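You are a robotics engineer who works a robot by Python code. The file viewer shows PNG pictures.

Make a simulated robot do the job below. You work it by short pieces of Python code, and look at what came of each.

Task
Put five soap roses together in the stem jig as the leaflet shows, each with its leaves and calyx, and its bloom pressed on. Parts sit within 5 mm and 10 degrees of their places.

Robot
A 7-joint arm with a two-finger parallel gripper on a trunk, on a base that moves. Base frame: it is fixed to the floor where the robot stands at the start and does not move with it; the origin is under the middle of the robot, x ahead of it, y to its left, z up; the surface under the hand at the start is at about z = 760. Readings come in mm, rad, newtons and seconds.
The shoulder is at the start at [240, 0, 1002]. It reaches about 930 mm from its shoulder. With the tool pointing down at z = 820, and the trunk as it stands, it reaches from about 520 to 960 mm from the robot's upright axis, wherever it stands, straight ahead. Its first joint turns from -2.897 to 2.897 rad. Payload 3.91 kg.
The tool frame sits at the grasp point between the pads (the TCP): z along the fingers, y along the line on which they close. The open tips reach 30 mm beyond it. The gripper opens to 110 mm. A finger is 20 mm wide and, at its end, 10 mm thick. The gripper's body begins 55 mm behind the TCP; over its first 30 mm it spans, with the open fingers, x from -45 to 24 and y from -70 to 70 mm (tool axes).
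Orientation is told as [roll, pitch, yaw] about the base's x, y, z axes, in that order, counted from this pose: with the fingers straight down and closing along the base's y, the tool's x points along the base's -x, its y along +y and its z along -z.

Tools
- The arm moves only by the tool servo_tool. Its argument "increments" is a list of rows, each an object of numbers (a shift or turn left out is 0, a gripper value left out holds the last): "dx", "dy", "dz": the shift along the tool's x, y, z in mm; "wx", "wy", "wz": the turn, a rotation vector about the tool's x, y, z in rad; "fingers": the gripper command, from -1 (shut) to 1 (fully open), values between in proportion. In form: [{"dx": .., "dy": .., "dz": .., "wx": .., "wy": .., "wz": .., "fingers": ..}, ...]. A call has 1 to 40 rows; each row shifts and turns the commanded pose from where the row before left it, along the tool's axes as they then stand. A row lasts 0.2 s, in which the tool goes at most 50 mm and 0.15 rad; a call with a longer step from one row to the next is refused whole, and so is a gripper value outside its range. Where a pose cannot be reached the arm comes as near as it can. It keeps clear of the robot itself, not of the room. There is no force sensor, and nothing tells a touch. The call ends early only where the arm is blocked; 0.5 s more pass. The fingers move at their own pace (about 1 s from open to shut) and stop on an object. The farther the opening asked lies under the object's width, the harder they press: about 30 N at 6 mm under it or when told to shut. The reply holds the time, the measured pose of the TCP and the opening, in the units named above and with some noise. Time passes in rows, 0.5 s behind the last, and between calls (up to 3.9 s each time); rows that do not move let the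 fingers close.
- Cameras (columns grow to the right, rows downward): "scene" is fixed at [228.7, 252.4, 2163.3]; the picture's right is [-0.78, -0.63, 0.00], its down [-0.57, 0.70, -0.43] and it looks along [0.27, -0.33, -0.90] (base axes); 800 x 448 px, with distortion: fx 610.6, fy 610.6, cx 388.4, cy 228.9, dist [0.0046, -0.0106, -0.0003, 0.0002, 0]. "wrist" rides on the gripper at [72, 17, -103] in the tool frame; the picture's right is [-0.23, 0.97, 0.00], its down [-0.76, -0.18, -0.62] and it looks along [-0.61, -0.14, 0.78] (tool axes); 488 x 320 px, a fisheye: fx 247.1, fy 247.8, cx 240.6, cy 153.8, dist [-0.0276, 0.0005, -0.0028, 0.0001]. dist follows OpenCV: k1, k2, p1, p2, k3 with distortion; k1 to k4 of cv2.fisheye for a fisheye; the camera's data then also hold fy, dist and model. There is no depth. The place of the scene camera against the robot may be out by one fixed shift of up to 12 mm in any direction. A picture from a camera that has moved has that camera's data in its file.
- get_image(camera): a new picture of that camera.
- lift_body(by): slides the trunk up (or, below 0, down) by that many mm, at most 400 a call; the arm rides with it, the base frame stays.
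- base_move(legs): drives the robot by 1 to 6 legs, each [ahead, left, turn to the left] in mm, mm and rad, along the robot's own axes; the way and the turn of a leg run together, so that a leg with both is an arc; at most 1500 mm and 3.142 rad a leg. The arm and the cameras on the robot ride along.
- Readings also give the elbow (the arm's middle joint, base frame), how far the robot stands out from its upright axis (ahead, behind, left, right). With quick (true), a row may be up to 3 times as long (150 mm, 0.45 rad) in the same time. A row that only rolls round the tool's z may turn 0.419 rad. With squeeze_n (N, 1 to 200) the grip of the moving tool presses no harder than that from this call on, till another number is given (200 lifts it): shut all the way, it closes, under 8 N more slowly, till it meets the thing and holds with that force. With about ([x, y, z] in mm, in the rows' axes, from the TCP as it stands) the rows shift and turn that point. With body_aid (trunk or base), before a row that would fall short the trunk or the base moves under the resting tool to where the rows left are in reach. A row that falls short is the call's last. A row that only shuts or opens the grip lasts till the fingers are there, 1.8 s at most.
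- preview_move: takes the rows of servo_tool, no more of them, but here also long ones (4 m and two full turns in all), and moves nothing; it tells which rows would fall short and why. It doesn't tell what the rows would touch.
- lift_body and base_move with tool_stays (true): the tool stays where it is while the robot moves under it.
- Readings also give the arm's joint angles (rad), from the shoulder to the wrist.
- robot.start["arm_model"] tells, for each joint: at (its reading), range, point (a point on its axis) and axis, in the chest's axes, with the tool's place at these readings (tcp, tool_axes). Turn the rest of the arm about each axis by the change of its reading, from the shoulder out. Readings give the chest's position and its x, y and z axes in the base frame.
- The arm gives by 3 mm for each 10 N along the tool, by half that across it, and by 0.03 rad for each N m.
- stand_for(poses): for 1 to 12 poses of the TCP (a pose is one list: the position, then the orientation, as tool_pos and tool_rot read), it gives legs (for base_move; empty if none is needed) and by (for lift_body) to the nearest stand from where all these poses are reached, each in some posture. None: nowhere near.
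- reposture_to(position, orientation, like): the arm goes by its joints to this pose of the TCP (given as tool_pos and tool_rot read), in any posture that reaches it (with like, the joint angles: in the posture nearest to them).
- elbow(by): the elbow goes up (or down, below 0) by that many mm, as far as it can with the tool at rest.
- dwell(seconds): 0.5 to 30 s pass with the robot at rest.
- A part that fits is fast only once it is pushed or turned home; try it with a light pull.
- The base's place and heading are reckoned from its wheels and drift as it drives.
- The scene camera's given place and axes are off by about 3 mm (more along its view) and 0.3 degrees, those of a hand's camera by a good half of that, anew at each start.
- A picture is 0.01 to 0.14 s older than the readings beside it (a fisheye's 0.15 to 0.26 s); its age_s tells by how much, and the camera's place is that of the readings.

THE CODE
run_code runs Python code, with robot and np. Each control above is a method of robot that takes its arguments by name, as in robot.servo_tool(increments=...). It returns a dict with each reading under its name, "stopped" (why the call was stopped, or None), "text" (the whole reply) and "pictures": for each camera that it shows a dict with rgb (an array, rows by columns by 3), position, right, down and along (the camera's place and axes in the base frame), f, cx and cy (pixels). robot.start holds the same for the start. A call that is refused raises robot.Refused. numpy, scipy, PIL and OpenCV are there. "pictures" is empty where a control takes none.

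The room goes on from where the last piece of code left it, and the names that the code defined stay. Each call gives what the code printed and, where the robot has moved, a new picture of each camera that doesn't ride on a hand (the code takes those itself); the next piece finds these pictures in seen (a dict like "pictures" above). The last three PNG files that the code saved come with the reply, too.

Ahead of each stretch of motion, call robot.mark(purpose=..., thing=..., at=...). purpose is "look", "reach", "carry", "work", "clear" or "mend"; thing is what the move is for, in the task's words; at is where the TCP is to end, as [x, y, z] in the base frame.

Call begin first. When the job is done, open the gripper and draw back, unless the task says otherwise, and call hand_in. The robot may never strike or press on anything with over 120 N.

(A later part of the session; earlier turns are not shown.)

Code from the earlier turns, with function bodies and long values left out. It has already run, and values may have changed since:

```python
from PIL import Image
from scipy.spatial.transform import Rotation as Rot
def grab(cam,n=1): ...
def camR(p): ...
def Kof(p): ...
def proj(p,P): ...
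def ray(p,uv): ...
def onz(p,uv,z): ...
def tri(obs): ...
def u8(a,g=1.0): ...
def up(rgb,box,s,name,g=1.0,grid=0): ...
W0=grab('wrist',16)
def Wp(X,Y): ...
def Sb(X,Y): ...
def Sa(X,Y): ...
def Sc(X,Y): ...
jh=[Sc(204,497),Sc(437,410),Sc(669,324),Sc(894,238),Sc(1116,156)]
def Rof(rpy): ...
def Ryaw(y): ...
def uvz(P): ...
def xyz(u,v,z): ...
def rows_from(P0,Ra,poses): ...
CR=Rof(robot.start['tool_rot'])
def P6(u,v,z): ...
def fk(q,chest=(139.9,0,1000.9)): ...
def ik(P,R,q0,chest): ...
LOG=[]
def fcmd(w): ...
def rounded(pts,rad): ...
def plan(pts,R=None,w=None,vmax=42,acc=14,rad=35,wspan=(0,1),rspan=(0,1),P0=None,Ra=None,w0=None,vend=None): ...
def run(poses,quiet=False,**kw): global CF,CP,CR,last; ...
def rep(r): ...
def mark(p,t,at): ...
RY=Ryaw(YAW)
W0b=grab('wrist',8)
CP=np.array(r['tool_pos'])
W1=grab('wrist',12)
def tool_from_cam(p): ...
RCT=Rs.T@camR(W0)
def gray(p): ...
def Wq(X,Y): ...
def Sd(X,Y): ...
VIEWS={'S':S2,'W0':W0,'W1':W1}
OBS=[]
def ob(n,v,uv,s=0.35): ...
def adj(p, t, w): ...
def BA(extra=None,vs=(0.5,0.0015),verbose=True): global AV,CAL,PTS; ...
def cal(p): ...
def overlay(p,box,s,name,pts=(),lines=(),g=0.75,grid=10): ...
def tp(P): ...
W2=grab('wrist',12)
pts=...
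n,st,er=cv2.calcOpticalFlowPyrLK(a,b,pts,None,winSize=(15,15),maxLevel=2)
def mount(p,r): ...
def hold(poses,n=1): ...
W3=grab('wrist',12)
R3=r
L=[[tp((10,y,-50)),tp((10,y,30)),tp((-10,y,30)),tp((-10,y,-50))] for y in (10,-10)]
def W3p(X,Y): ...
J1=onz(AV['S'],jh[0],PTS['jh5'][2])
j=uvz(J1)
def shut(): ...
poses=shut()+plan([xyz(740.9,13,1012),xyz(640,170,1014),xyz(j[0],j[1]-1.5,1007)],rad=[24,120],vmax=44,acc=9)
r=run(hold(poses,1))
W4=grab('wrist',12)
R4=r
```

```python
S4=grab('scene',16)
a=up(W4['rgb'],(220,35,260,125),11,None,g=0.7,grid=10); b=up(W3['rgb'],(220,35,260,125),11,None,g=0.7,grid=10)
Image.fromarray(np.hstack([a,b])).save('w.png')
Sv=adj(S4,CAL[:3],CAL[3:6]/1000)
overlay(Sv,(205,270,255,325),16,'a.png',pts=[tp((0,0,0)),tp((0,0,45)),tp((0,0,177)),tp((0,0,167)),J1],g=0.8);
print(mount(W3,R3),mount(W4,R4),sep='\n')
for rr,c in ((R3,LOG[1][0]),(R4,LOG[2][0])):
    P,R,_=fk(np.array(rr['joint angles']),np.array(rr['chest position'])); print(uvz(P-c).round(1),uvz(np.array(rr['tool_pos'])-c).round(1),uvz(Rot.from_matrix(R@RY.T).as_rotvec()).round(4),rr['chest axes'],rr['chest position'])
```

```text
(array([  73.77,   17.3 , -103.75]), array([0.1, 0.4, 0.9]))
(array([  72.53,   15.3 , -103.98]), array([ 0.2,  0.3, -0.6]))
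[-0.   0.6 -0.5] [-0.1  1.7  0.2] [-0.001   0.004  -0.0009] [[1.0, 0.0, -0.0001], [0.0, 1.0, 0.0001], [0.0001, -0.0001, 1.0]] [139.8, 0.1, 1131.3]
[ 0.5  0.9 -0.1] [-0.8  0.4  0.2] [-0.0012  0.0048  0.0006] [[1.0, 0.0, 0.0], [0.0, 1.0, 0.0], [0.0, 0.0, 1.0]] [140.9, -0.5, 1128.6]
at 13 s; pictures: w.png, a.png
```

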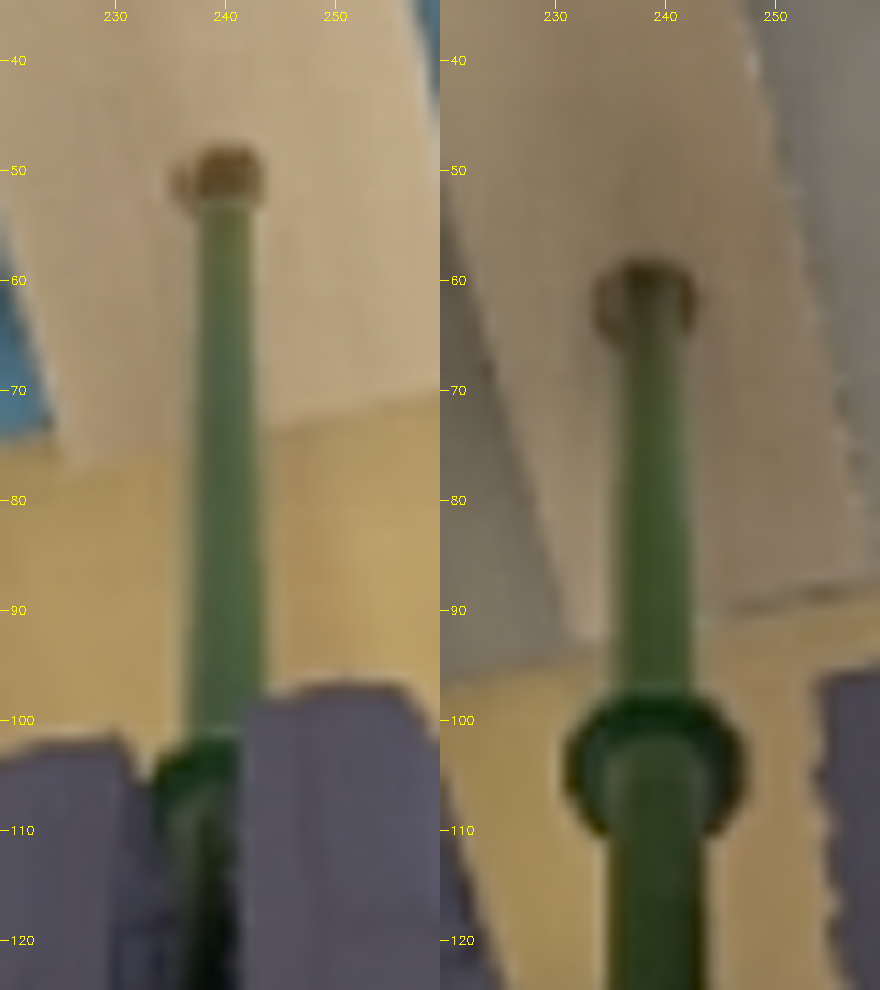

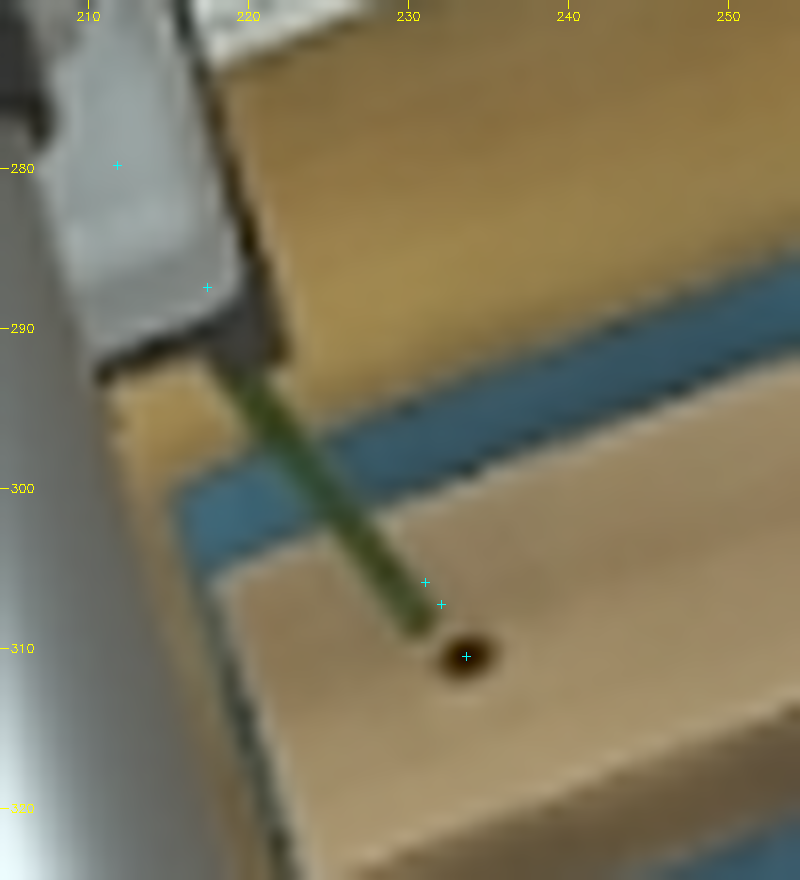

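```python
VIEWS['W4']=W4
ob('jh1','W4',(239.2,51.1)); ob('tipA','W4',(239.8,55.2)); ob('tipA','S',(230.4,308.3),.4)
ob('jigNL','W4',W3p(629,414),.5); ob('jigNL','S',Sc(140,600),.5)
ob('jmatNL','W4',W3p(762,364),.5); ob('jmatNL','S',Sc(175,742),.5)
ob('jmatFL','W4',W3p(282,468),.5); ob('jmatFL','S',Sc(73,426),.5)
BA(vs=(0.8,0.002),verbose=False)
for k in ['jh1','jh4','jh5','tipA','jigNL','jmatNL','jmatFL','jmatNR','rh1','node1','top1','lf1']: print(k,uvz(PTS[k]).round(1))
print(CAL.round(2))
X=PTS['tipA']
for z in (820,825,830,835): print(z,uvz(onz(AV['W4'],(239.8,55.2),z)).round(1),uvz(onz(AV['S'],(230.4,308.3),z)).round(1))
print('node',uvz(onz(AV['W4'],(240.3,109.3),895.4+67)).round(1))
```

```text
jh1 [609.5 496.2 830.4]
jh4 [615.5 258.3 811.3]
jh5 [614.7 178.3 811.5]
tipA [609.  496.5 848. ]
jigNL [590.2 544.2 839.9]
jmatNL [557.5 556.8 796.8]
jmatFL [665.3 548.8 817.3]
jmatNR [556.  139.6 763. ]
rh1 [741.7  12.7 804.1]
node1 [741.1  13.1 899. ]
top1 [740.9  13.2 977. ]
lf1 [661.2  12.5 773.6]
[ 0.47 -2.17  3.56 -1.69 -1.42  7.56  0.13 -0.94 -0.88  0.51 -0.6   6.29]
820 [610.5 503.7 820. ] [622.2 504.2 820. ]
825 [610.2 502.3 825. ] [620.2 503.6 825. ]
830 [609.9 501.  830. ] [618.2 502.9 830. ]
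835 [609.6 499.6 835. ] [616.2 502.3 835. ]
node [610.8 502.6 962.4]
at 13 s; pictures: none, as the robot has not moved
```

```python
OBS[:]=[o for o in OBS if not(o[1]=='W4' and o[0] in('jigNL','jmatNL','jmatFL'))]
def W4p(X,Y): return (160+X/6-.5,Y/6-.5)
ob('jigNL','W4',W4p(629,414),.5); ob('jmatNL','W4',W4p(762,364),.5); ob('jmatFL','W4',W4p(282,468),.5)
def flat(P,x):
    h=[P[k][2] for k in ('jh1','jh4','jh5','jigNL')]; m=[P[k][2] for k in ('jmatNL','jmatFL','jmatNR')]
    return np.r_[(h-np.mean(h))/0.5,(m-np.mean(m))/1.0]
BA(extra=flat,vs=(0.8,0.002),verbose=False)
for k in ['jh1','jh4','jh5','tipA','jigNL','jmatNL','jmatFL','jmatNR','rh1','node1','top1','lf1']: print(k,uvz(PTS[k]).round(1),{o[1]:tuple((proj(AV[o[1]],PTS[k])-o[2]).round(1).tolist()) for o in OBS if o[0]==k})
print(CAL.round(2))
for z in (820,825,830,835): print(z,uvz(onz(AV['W4'],(239.8,55.2),z)).round(1),uvz(onz(AV['S'],(230.4,308.3),z)).round(1))
print('node',uvz(onz(AV['W4'],(240.3,109.3),PTS['node1'][2]+67)).round(1), 'cam',uvz(AV['W4']['position']),uvz(W4['position']))
```

```text
jh1 [613.8 501.5 808.1] {'S': (-0.2, -0.2), 'W4': (0.1, -0.1)}
jh4 [613.6 259.4 808.1] {'S': (0.1, 0.1), 'W1': (0.1, -0.1), 'W2': (-0.1, 0.2)}
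jh5 [613.2 179.  808.2] {'S': (0.0, 0.1), 'W1': (-0.1, -0.0), 'W2': (-0.0, 0.0)}
tipA [613.6 502.9 824.8] {'W4': (-0.0, 0.3), 'S': (0.8, 0.1)}
jigNL [587.9 531.  808.1] {'S': (-0.4, -0.1), 'W4': (0.1, -0.2)}
jmatNL [552.6 540.4 761.4] {'S': (-0.3, 0.5), 'W4': (-0.2, -0.3)}
jmatFL [673.9 541.7 760.9] {'S': (0.0, -0.2), 'W4': (0.1, 0.0)}
jmatNR [554.9 139.1 760.7] {'W1': (0.4, 0.1), 'S': (-0.2, -0.4), 'W2': (0.1, -0.1)}
rh1 [742.3  13.1 800.7] {'W0': (-0.1, 0.1), 'S': (0.1, 0.1), 'W1': (0.1, 0.0), 'W3': (-0.2, 0.1), 'W2': (0.1, -0.1)}
node1 [741.5  13.8 896. ] {'W1': (0.0, -0.1), 'S': (0.0, 0.1), 'W3': (-0.1, 0.1), 'W2': (0.0, -0.0)}
top1 [741.2  14.2 974.1] {'W1': (-0.1, 0.0), 'S': (-0.2, -0.1), 'W2': (0.1, -0.1)}
lf1 [661.2  12.2 770.6] {'W0': (0.2, 0.0), 'S': (0.1, 0.1), 'W1': (-0.3, -0.1), 'W3': (0.3, -0.0), 'W2': (-0.6, -0.0)}
[-1.05  1.18  0.49 -0.84 -0.5  -0.69 -0.35 -0.91 -0.77  1.09 -0.3   1.18]
820 [613.8 503.9 820. ] [616.4 505.2 820. ]
825 [613.5 502.5 825. ] [614.4 504.6 825. ]
830 [613.2 501.2 830. ] [612.4 503.9 830. ]
835 [612.9 499.9 835. ] [610.4 503.3 835. ]
node [613.3 502.6 963. ] cam [ 595.72970363  426.08030887 1111.17759619] [ 595.97926437  427.43728948 1111.3       ]
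at 13 s; pictures: none, as the robot has not moved
```

```python
c=uvz(CP)
mark('carry','stem',xyz(c[0]+.4,c[1]-.8,945))
r=run(hold(plan([xyz(c[0]+.4,c[1]-.8,c[2]-12),xyz(c[0]+.4,c[1]-.8,c[2]-28)],vmax=10,acc=6,rad=5),1))
W5=grab('wrist',12); R5=r; S5=grab('scene',12)
a=up(W4['rgb'],(220,35,260,125),11,None,g=0.7,grid=10); b=up(W5['rgb'],(220,35,260,125),11,None,g=0.7,grid=10)
Image.fromarray(np.hstack([a,b,up(S5['rgb'],(212,280,252,325),22,None,g=.8)])).save('w.png')
```

```text
t 13.7 cmd [612.2 498.6 979. ] err [-1.1  0.   0.4] rerr [-0.002 -0.002 -0.001] w 4.8 elbow [ 253.  477. 1139.] chest z 1128.6 q [-1.04  1.6   1.45  1.58  1.54  1.69  1.54]
at 14 s; pictures: scene, w.png
```

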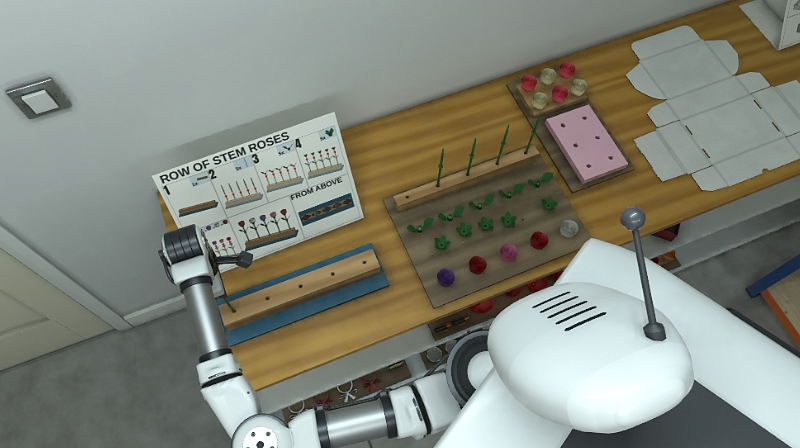

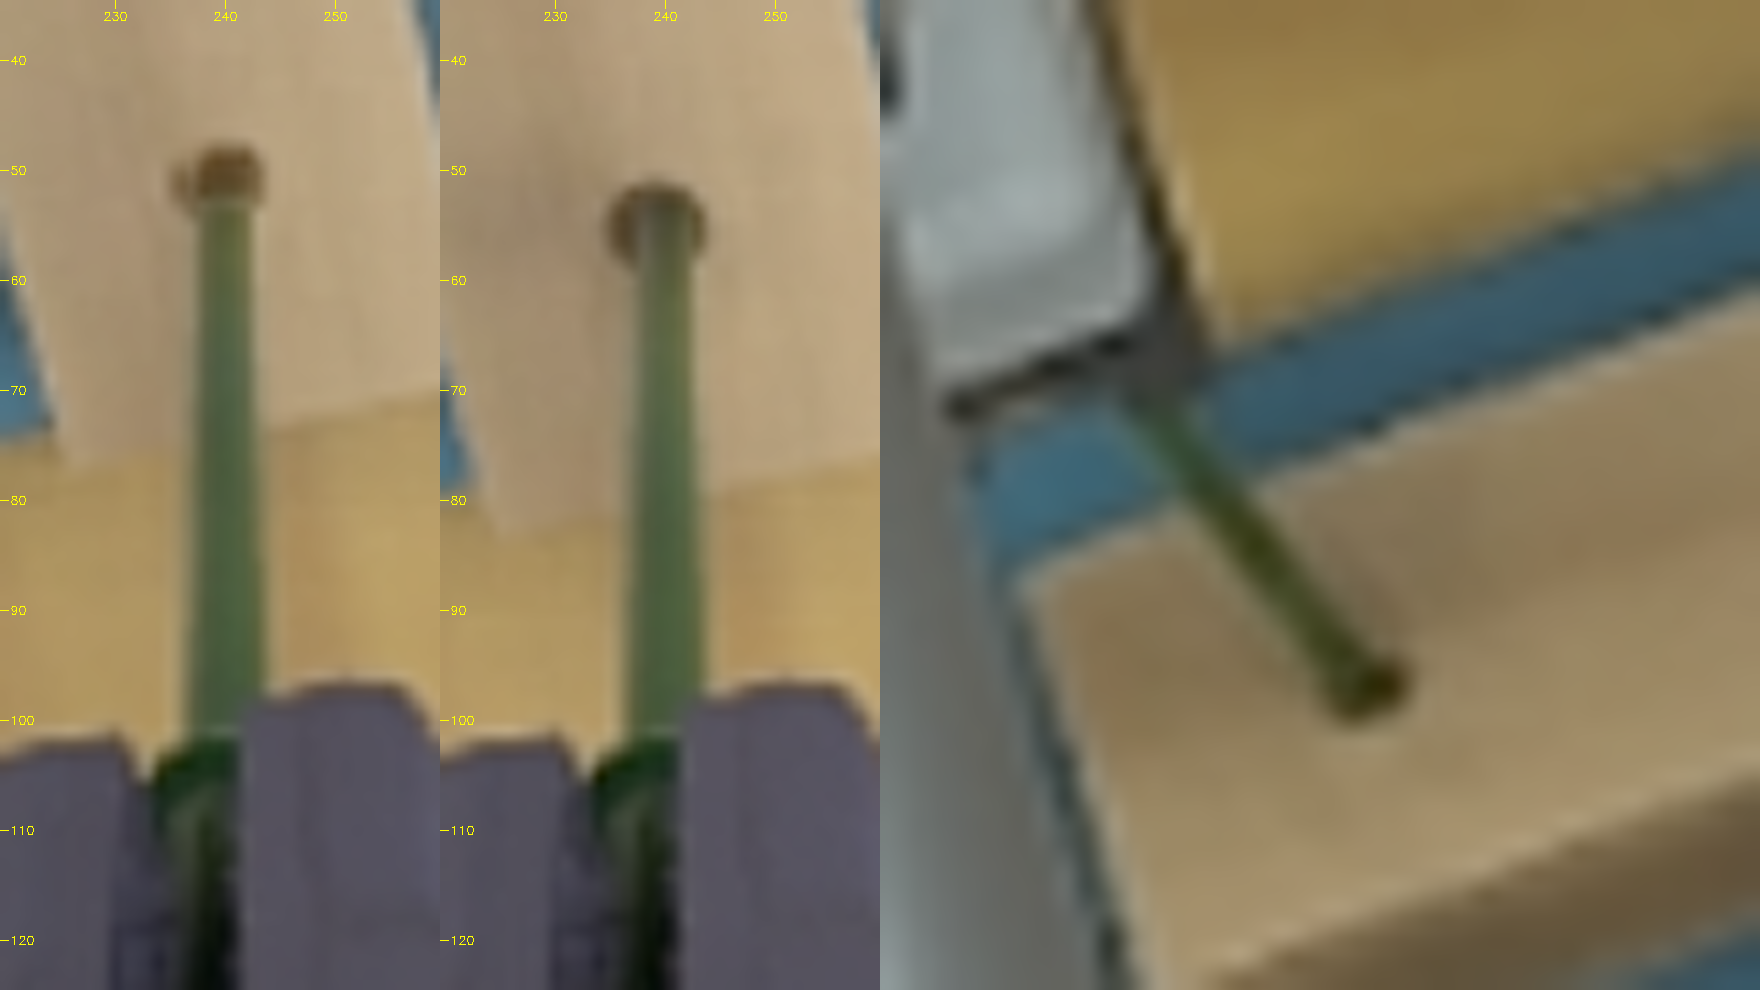

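```python
c=uvz(CP)
r=run(hold(plan([xyz(c[0]+.6,c[1],c[2]-8),xyz(c[0]+.6,c[1],944)],vmax=10,acc=5,rad=4),1))
W6=grab('wrist',12); R6=r
def fkerr(r):
    P,R,_=fk(np.array(r['joint angles']),np.array(r['chest position'])); return uvz(P-CP).round(1)
print(fkerr(r))
a=up(W5['rgb'],(220,35,260,125),11,None,g=0.7,grid=10); b=up(W6['rgb'],(220,35,260,125),11,None,g=0.7,grid=10)
Image.fromarray(np.hstack([a,b])).save('w.png')
```

```text
t 15.3 cmd [612.8 498.6 944. ] err [-0.   0.3 -0.2] rerr [-0.004  0.002 -0.001] w 4.8 elbow [ 256.  475. 1124.] chest z 1128.6 q [-1.04  1.55  1.5   1.58  1.58  1.64  1.54] 
[0.9 0.1 0.2]
at 15 s; pictures: scene, w.png
```

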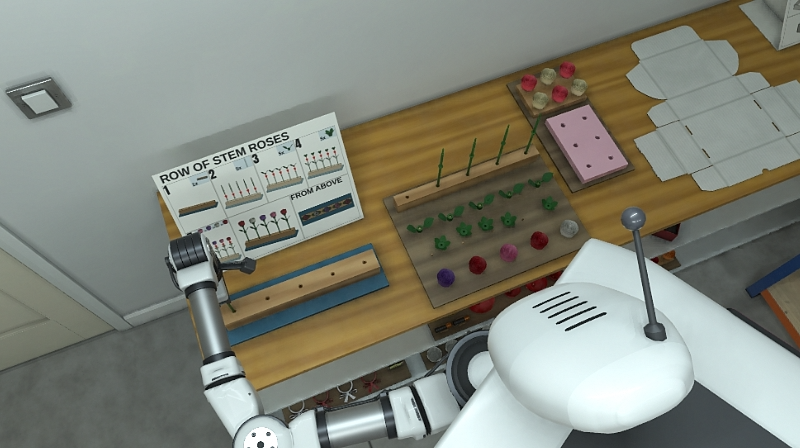

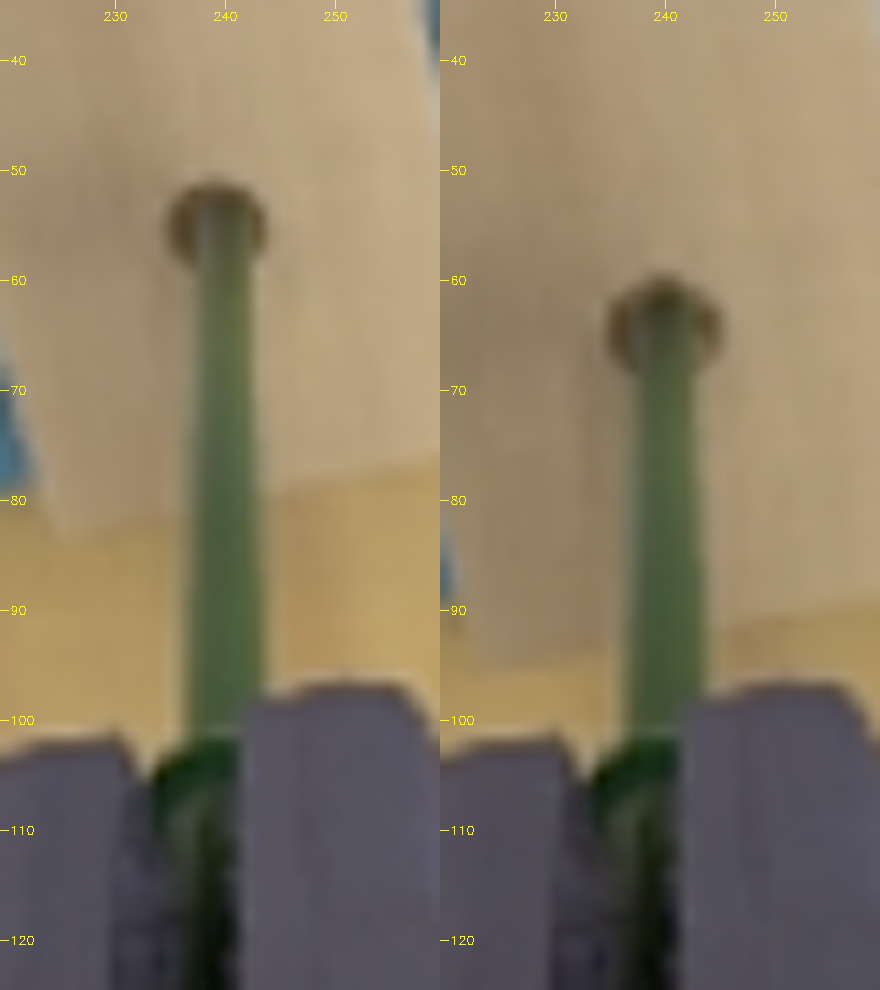

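```python
c=uvz(CP)
mark('work','stem',xyz(c[0],c[1],936))
r=run(hold(plan([xyz(c[0],c[1],936)],vmax=5,acc=5),1))
W7=grab('wrist',12); R7=r
print(fkerr(r))
a=up(W6['rgb'],(220,35,260,125),11,None,g=0.7,grid=10); b=up(W7['rgb'],(220,35,260,125),11,None,g=0.7,grid=10)
Image.fromarray(np.hstack([a,b])).save('w.png')
```

```text
t 16.2 cmd [612.8 498.6 936. ] err [0.3 0.9 7.2] rerr [-0.004  0.002 -0.001] w 4.8 elbow [ 252.  476. 1124.] chest z 1129.7 q [-1.04  1.55  1.5   1.58  1.58  1.64  1.54] 
[-0.3 -0.5  7.7]
at 16 s; pictures: scene, w.png
```

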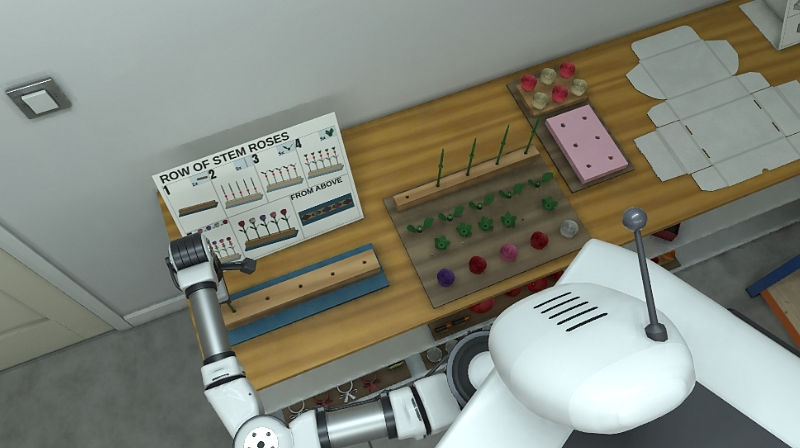

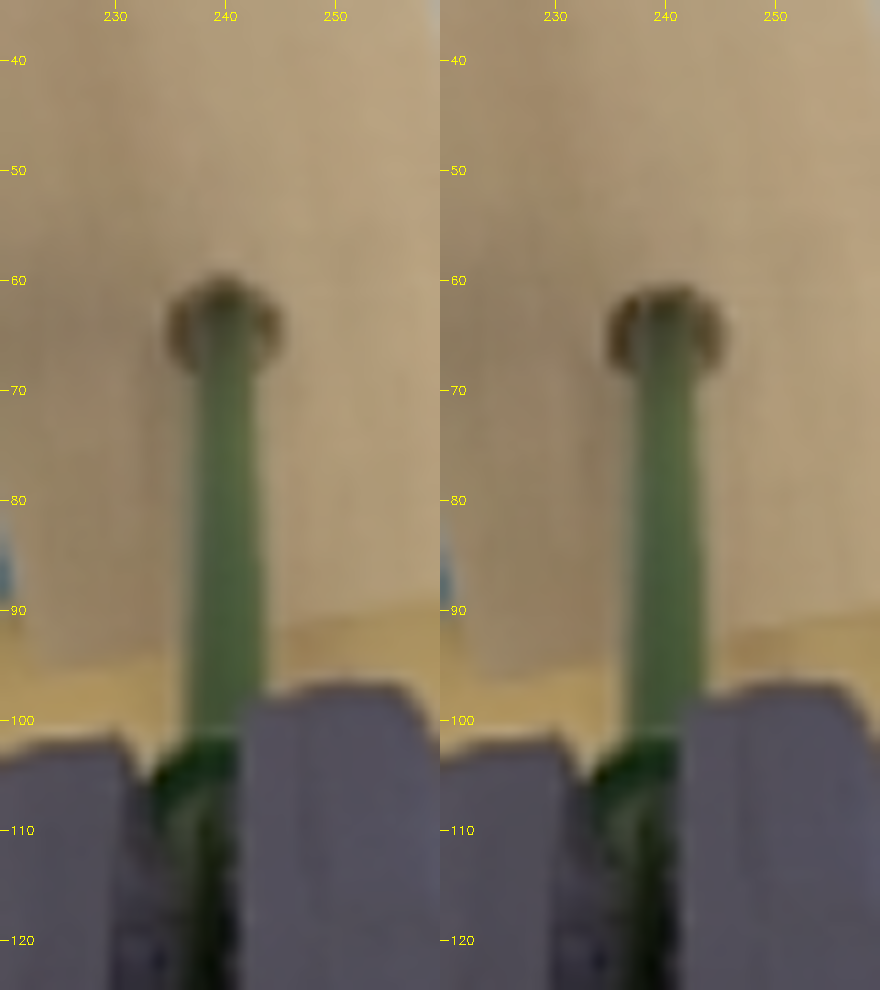

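```python
c=uvz(CP)
mark('clear','stem',xyz(c[0],c[1],1020))
Pn=xyz(c[0],c[1],943.4)
r=run([(Pn,CR,None),(Pn,CR,fcmd(24))])
W8=grab('wrist',12); R8=r
print(fkerr(r))
a=up(W3['rgb'],(205,45,275,195),7,None,g=0.6,grid=10); b=up(W8['rgb'],(205,45,275,195),7,None,g=0.6,grid=10)
Image.fromarray(np.hstack([a,b])).save('w.png')
```

```text
t 17.1 cmd [612.8 498.6 943.4] err [-0.7  1.   1.7] rerr [-0.004  0.002 -0.001] w 24.0 elbow [ 252.  474. 1125.] chest z 1128.0 q [-1.04  1.56  1.5   1.58  1.58  1.64  1.54] 
[-1.1  0.5  1.8]
at 17 s; pictures: scene, w.png
```

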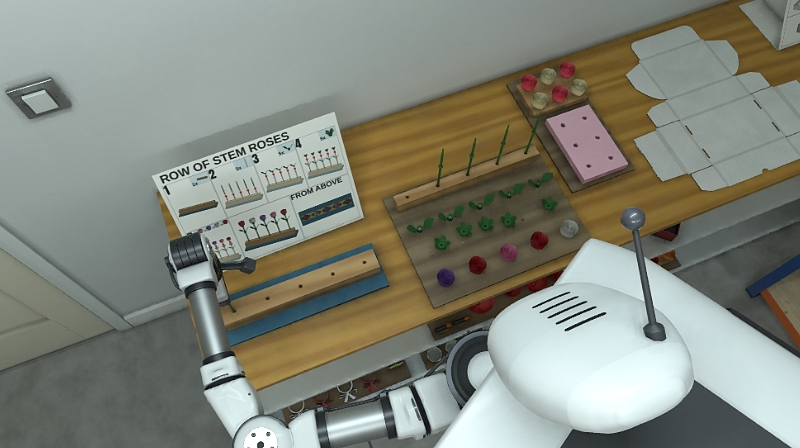

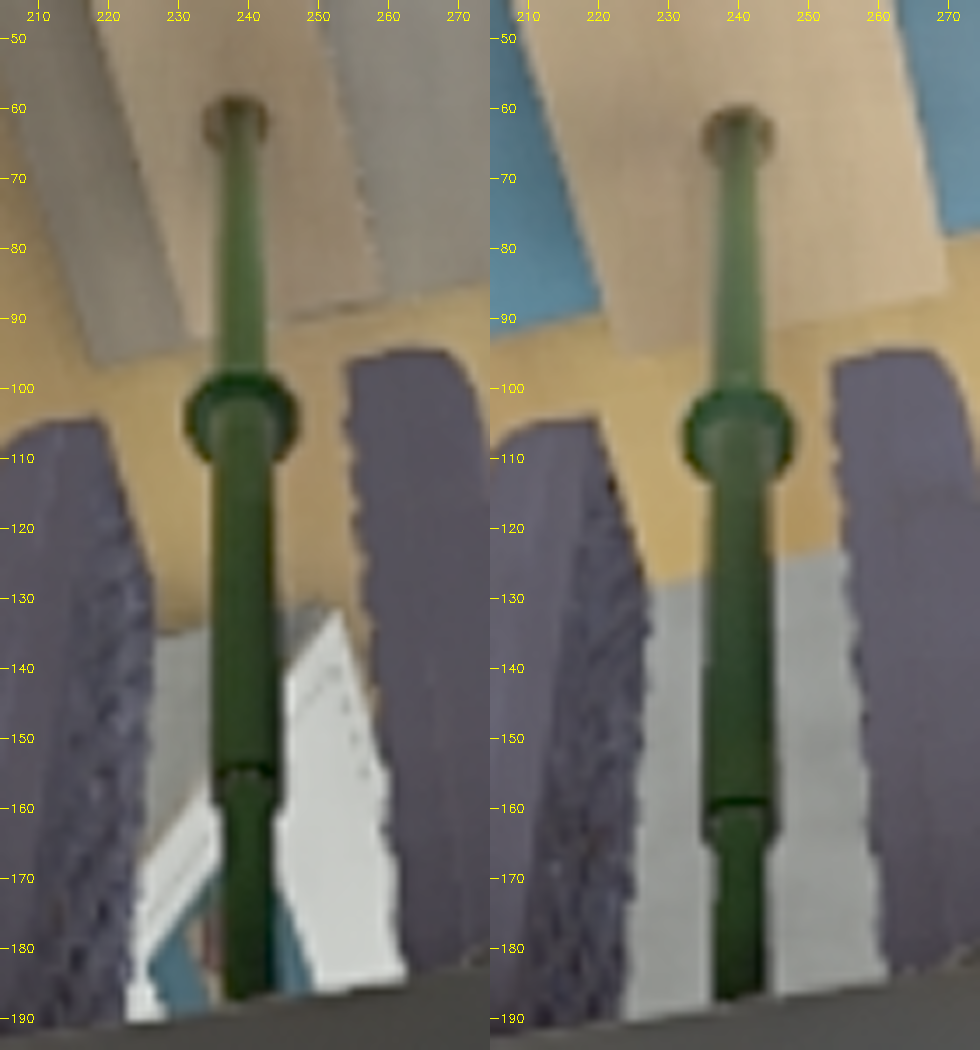

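```python
SV=AV['S']
stem_top_px=[Sa(174,416),Sa(479,306),Sa(771,212),Sa(1069,93),Sd(1088,70)]
stem_node_px=[Sd(163,512),Sd(389,428),Sd(606,353),Sd(828,266),Sd(1040,192)]
stem_hole_px=[Sd(*a) for a in [(156,642),(370,564),(577,486),(784,409),(984,335)]]
ST=[]
for i in range(5):
    t,nn,h=uvz(onz(SV,stem_top_px[i],974.1)),uvz(onz(SV,stem_node_px[i],896)),uvz(onz(SV,stem_hole_px[i],800.7))
    print(t.round(1),nn.round(1),h.round(1)); ST.append(t*.4+nn*.6)
JH=[uvz(onz(SV,a,808.1)) for a in jh]; print(np.round(JH,1))
# camera in the tool frame
ms=[mount(*x) for x in ((W0,robot.start),(W2,dict(tool_pos=[659.1,-346.6,1040.5],tool_rot=[.003,.001,1.065])),(W3,R3),(W4,R4),(W5,R5),(W6,R6),(W7,R7),(W8,R8))]
print(np.array([np.r_[m[0],m[1]] for m in ms]))
mp=np.mean([m[0] for m in ms],0); mr=RCT@Rot.from_rotvec(np.mean([m[1] for m in ms],0)/1000).as_matrix()
TC=dict(W8); TC['position']=mp; TC['right'],TC['down'],TC['along']=mr.T; TC=cal(TC); TC.pop('rgb')
print(TC['position'])
for nme,uv,z in (('W3 hole',(238.3,62.3),139.3),('W3 node',(239,104.6),44),('W6 hole',(239.9,64.8),136),('W6 node',(240.3,109.3),44),('W8 hole',(240,64.3),137),('W8 node',(240,106.7),45.5)): print(nme,onz(TC,uv,z).round(2))
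for z in (-10,-12,-14,-16): print(z,onz(TC,(239.8,158.5),z).round(2),onz(TC,(240.3,163.3),z+1.5).round(2))
c=uvz(CP); s=ST[1]
mark('reach','stem',xyz(s[0]-.3,s[1],940))
r=run(hold(plan([xyz(c[0],c[1],1024),xyz(640,170,1030),xyz(s[0]-.3,s[1],1028),xyz(s[0]-.3,s[1],940)],rad=[16,150,22],vmax=46,acc=10),1))
W9=grab('wrist',12); R9=r
b=up(W9['rgb'],(205,45,275,195),7,None,g=0.6,grid=10)
Image.fromarray(np.hstack([a,b])).save('w.png')
```

```text
[740.7  14.  974.1] [741.7  13.7 896. ] [742.8  13.1 800.7]
[741.7 -70.8 974.1] [743.2 -71.4 896. ] [743.2 -71.8 800.7]
[ 739.5 -152.2  974.1] [ 742.5 -153.7  896. ] [ 744.6 -155.8  800.7]
[ 743.6 -239.9  974.1] [ 745.7 -241.3  896. ] [ 745.6 -241.1  800.7]
[ 741.8 -322.4  974.1] [ 745.3 -324.9  896. ] [ 746.5 -324.9  800.7]
[[613.3 501.3 808.1]
 [613.3 421.1 808.1]
 [613.1 340.  808.1]
 [613.8 259.5 808.1]
 [613.5 179.  808.1]]
[[ 7.2320e+01  1.5320e+01 -1.0422e+02 -0.0000e+00 -0.0000e+00  0.0000e+00]
 [ 7.2920e+01  1.7030e+01 -1.0498e+02 -6.0000e-01  1.0000e-01  4.0000e-01]
 [ 7.3770e+01  1.7300e+01 -1.0375e+02  1.0000e-01  4.0000e-01  9.0000e-01]
 [ 7.2530e+01  1.5300e+01 -1.0398e+02  2.0000e-01  3.0000e-01 -6.0000e-01]
 [ 7.3240e+01  1.7300e+01 -1.0419e+02 -7.0000e-01 -2.0000e+00 -6.0000e-01]
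 [ 7.3880e+01  1.6230e+01 -1.0497e+02 -1.9000e+00 -4.0000e-01  4.0000e-01]
 [ 7.3400e+01  1.7850e+01 -1.0327e+02 -1.0000e-01 -1.8000e+00  2.0000e-01]
 [ 7.3140e+01  1.5720e+01 -1.0488e+02 -2.9000e+00 -1.1000e+00 -4.0000e-01]]
[  74.38946027   16.43302067 -104.32060852]
W3 hole [  1.55  -2.97 139.3 ]
W3 node [ 0.94 -1.86 44.  ]
W6 hole [ -0.45  -1.77 136.  ]
W6 node [-2.76 -1.84 44.  ]
W8 hole [ -0.26  -1.63 137.  ]
W8 node [-1.53 -1.76 45.5 ]
-10 [ -1.25  -1.7  -10.  ] [-5.59 -2.47 -8.5 ]
-12 [  0.36  -1.31 -12.  ] [ -3.92  -2.08 -10.5 ]
-14 [  1.96  -0.93 -14.  ] [ -2.25  -1.68 -12.5 ]
-16 [  3.56  -0.55 -16.  ] [ -0.58  -1.29 -14.5 ]
t 21.7 cmd [742.3 -71.2 940. ] err [-0.5 -0.2  0.6] rerr [ 0.002  0.001 -0.002] w 24.0 elbow [ 548.  233. 1173.] chest z 1129.5 q [0.07 1.69 1.66 1.55 1.45 1.49 0.46]
at 22 s; pictures: scene, w.png
```

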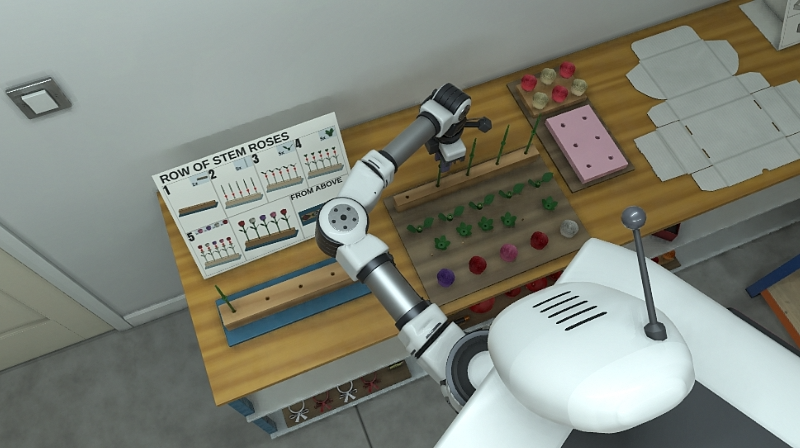

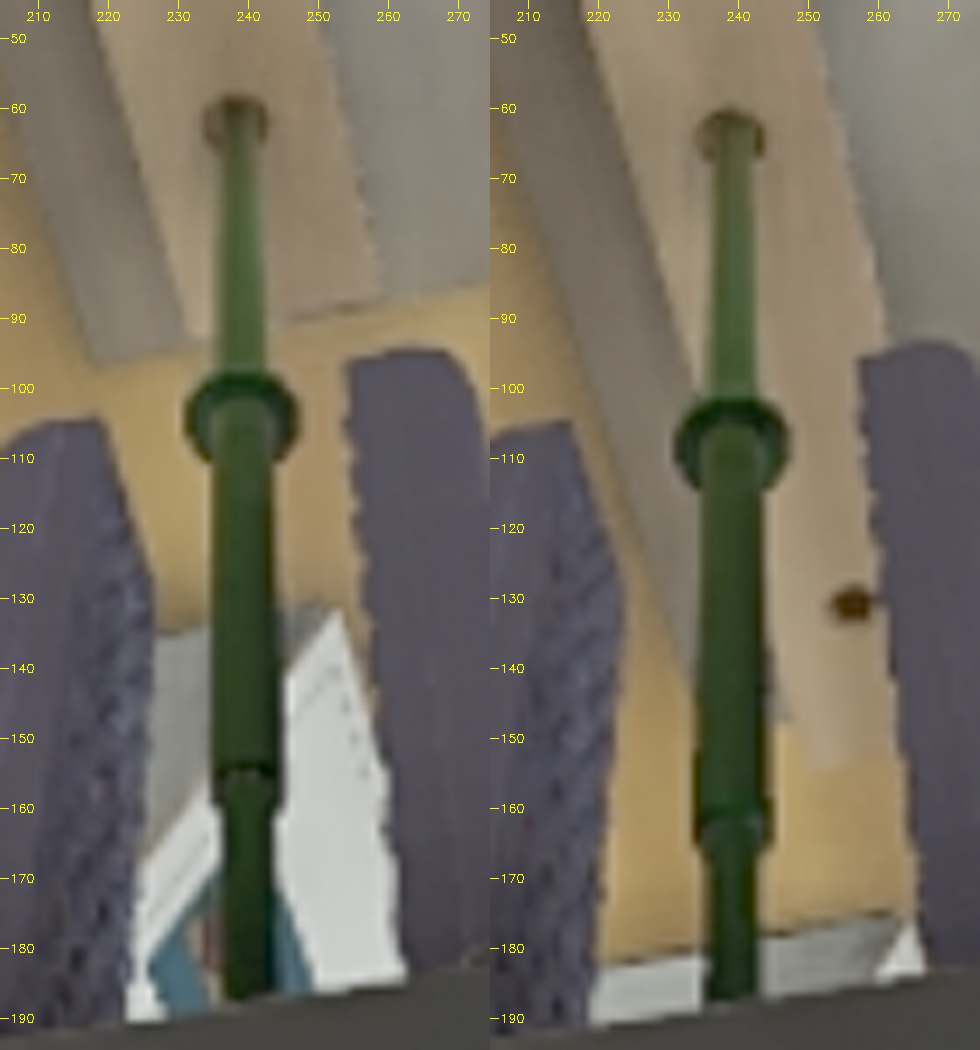

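```python
TC['position']=TC['position']+np.array([0,1.8,0])
print('stem1 check',onz(TC,(239.8,55.2),179).round(1),onz(TC,(239.2,51.1),199).round(1))
def stem_carry(k,du=0.0,dv=0.0):
    global Wh,Sh,Rh
    c=uvz(CP); j=JH[k]; tgt=xyz(j[0]-.6,j[1]-2.5,1000)
    mark('carry','stem',xyz(j[0]-.6,j[1]-2.5,943))
    Pg=xyz(c[0]+du,c[1]+dv,c[2])
    pre=[(Pg,CR,fcmd(14))] if (du or dv) else []
    poses=pre+[(Pg,CR,-1.0)]+plan([xyz(c[0]+du,c[1]+dv,1012),xyz(640,min(c[1]+200,j[1]-90),1014),tgt],rad=[24,120],vmax=46,acc=9,P0=Pg)
    Rh=run(hold(poses,1))
    Wh=grab('wrist',12); Sh=grab('scene',12)
    uv=proj(SV,xyz(*j)).round().astype(int)
    Image.fromarray(np.hstack([up(Wh['rgb'],(220,35,260,125),11,None,g=0.7,grid=5),up(Sh['rgb'],(uv[0]-20,uv[1]-30,uv[0]+20,uv[1]+15),22,None,g=.8,grid=5)])).save('w.png')
stem_carry(1,du=0.6)
```

```text
stem1 check [ -2.   -0.6 179. ] [ -2.   -1.4 199. ]
t 27.1 cmd [ 612.7  418.6 1000. ] err [-0.4  1.8  3.3] rerr [ 0.002  0.001 -0.002] w 5.1 elbow [ 257.  473. 1178.] chest z 1133.7 q [-1.03  1.68  1.47  1.78  1.45  1.65  1.33]
at 27 s; pictures: scene, w.png
```

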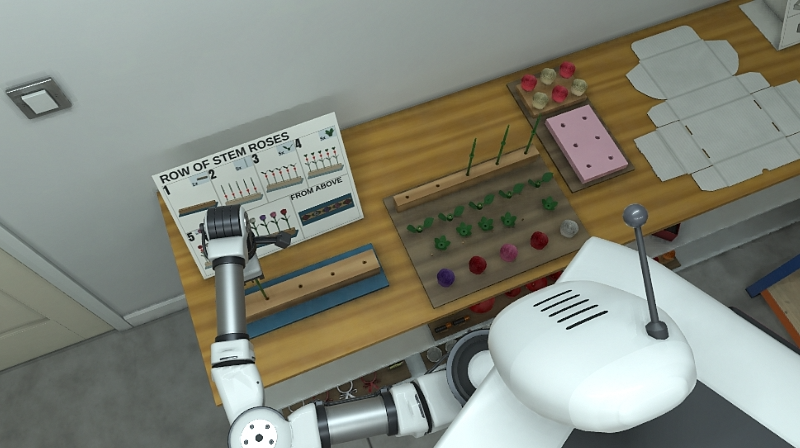

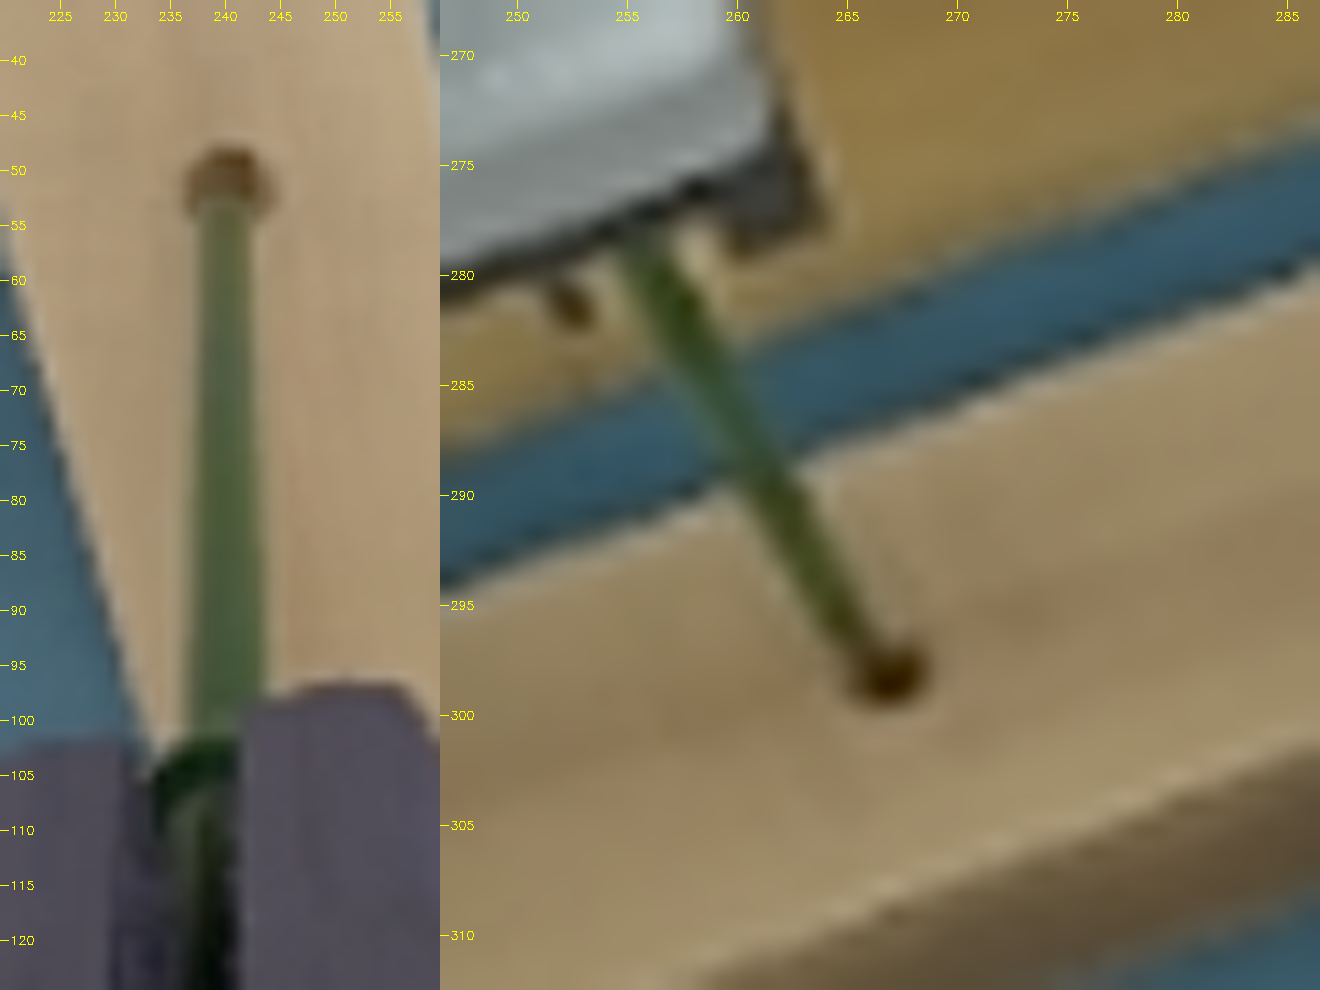

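```python
def stem_insert(hole_px,tip_px=(239.8,55.2),extra=(0,0),stop_at=None):
    global Wi,Ri
    zt=Rh['tool_pos'][2]
    h=onz(TC,hole_px,zt-808.1); t=onz(TC,tip_px,179)
    d=uvz(CR@np.r_[(h-t)[:2],0]); print('corr',d.round(2),'fkerr',fkerr(Rh))
    c=uvz(CP); u,v=c[0]+d[0]+extra[0],c[1]+d[1]+extra[1]
    mark('carry','stem',xyz(u,v,943))
    poses=plan([xyz(u,v,992),xyz(u,v,stop_at or 939)],vmax=11,acc=4,rad=3,vend=6)
    Ri=run(hold(poses,1)); print(fkerr(Ri))
    Wi=grab('wrist',8)
    Image.fromarray(np.hstack([up(Wh['rgb'],(220,35,260,125),11,None,g=0.7,grid=5),up(Wi['rgb'],(220,35,260,125),11,None,g=0.7,grid=5)])).save('w.png')
stem_insert((240.3,51.6),extra=(0,0.6))
```

```text
corr [-0.61 -0.1  -0.  ] fkerr [-0.9  1.3  1.1]
t 29.0 cmd [612.1 419.1 939. ] err [-1.3  0.1  5.3] rerr [ 0.002 -0.003 -0.001] w 5.1 elbow [ 257.  477. 1148.] chest z 1134.2 q [-1.04  1.61  1.56  1.8   1.54  1.57  1.32] 
[ 0.6 -1.   4.2]
at 29 s; pictures: scene, w.png
```

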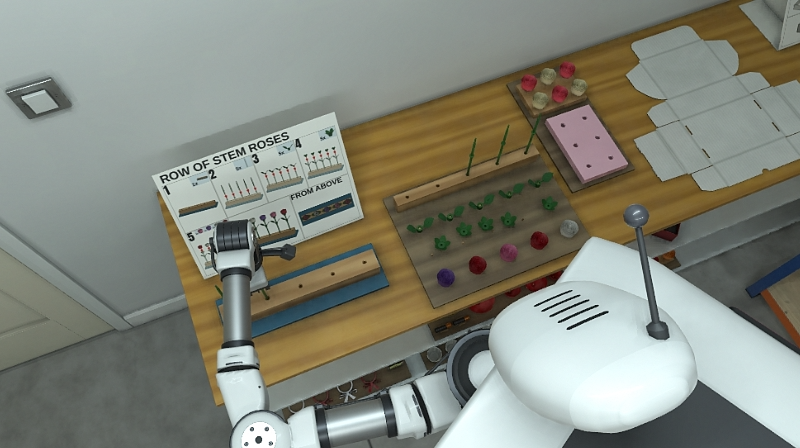

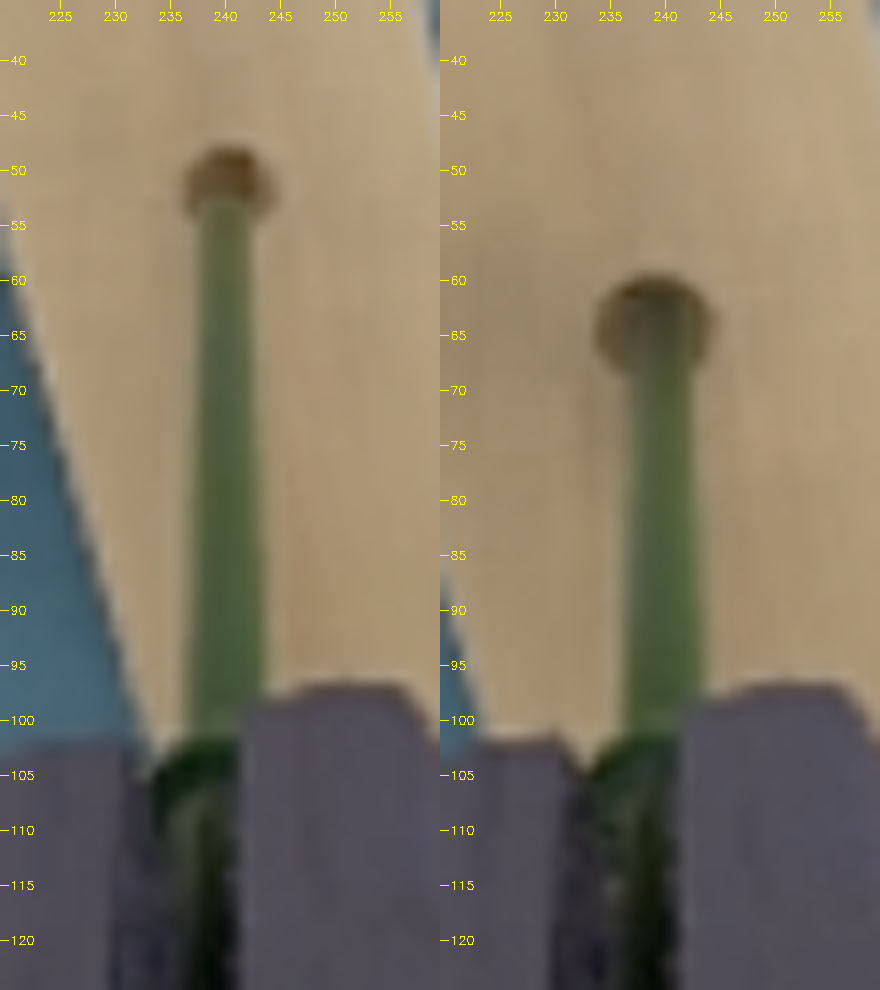

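```python
REL={0:(W8,R8,xyz(612.8,498.6,943.4))}
def stem_release(k,du=0,dv=0):
    c=uvz(CP); mark('clear','stem',xyz(c[0],c[1],1024))
    Pn=xyz(c[0]+du,c[1]+dv,943)
    r=run([(Pn,CR,None),(Pn,CR,fcmd(24))]); REL[k]=(grab('wrist',10),r,CP.copy())
def stem_reach(k):
    global Wg,Rg
    c=uvz(CP); s=ST[k]; u,v=s[0]+.1,s[1]-1.0
    mark('reach','stem',xyz(u,v,940))
    Rg=run(hold(plan([xyz(c[0],c[1],1024),xyz(655,(c[1]+v)/2-20,1030),xyz(u,v,1028),xyz(u,v,940)],rad=[16,150,22],vmax=46,acc=10),1))
    Wg=grab('wrist',10)
    Image.fromarray(np.hstack([up(REL[k-1][0]['rgb'],(205,45,275,195),7,None,g=0.6,grid=10),up(Wg['rgb'],(205,45,275,195),7,None,g=0.6,grid=10)])).save('w.png')
stem_release(1,du=0.6); stem_reach(2)
```

```text
t 29.9 cmd [612.7 419.1 943. ] err [ 0.8 -0.1  1.7] rerr [ 0.001 -0.001 -0.001] w 23.6 elbow [ 257.  477. 1148.] chest z 1135.5 q [-1.04  1.61  1.56  1.79  1.53  1.57  1.32] 
t 34.6 cmd [ 741.4 -154.1  940. ] err [-0.2 -0.4  2. ] rerr [ 0.004  0.001 -0.001] w 23.6 elbow [ 568.  162. 1173.] chest z 1132.6 q [0.28 1.69 1.68 1.4  1.43 1.48 0.41]
at 35 s; pictures: scene, w.png
```

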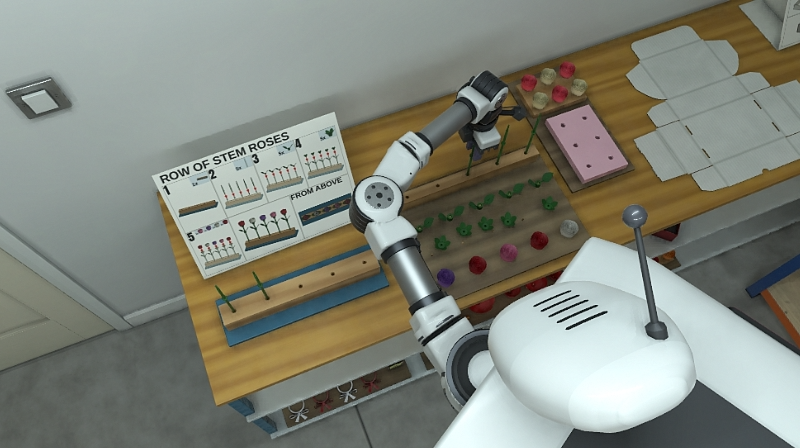

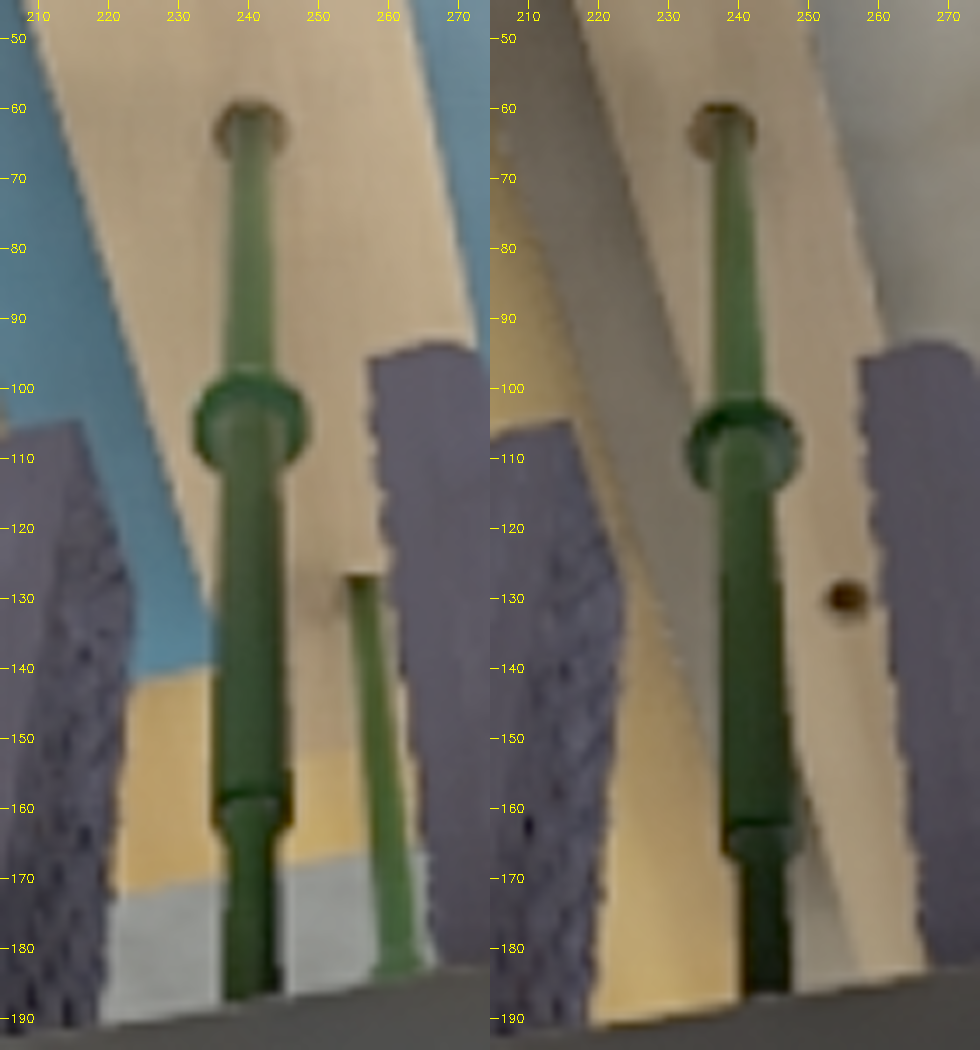

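```python
print(fkerr(Rg), onz(TC,(237.6,63.4),140).round(1), onz(TC,(240.6,108.6),45).round(1))
stem_carry(2,du=1.5)
```

```text
[0.1 0.2 2. ] [  0.3  -2.2 140. ] [-2.8  0.2 45. ]
t 39.4 cmd [ 612.5  337.5 1000. ] err [-2.2  0.4  0.7] rerr [ 0.001  0.001 -0.001] w 5.1 elbow [ 273.  467. 1185.] chest z 1131.1 q [-0.98  1.72  1.47  1.95  1.4   1.61  1.1 ]
at 39 s; pictures: scene, w.png
```

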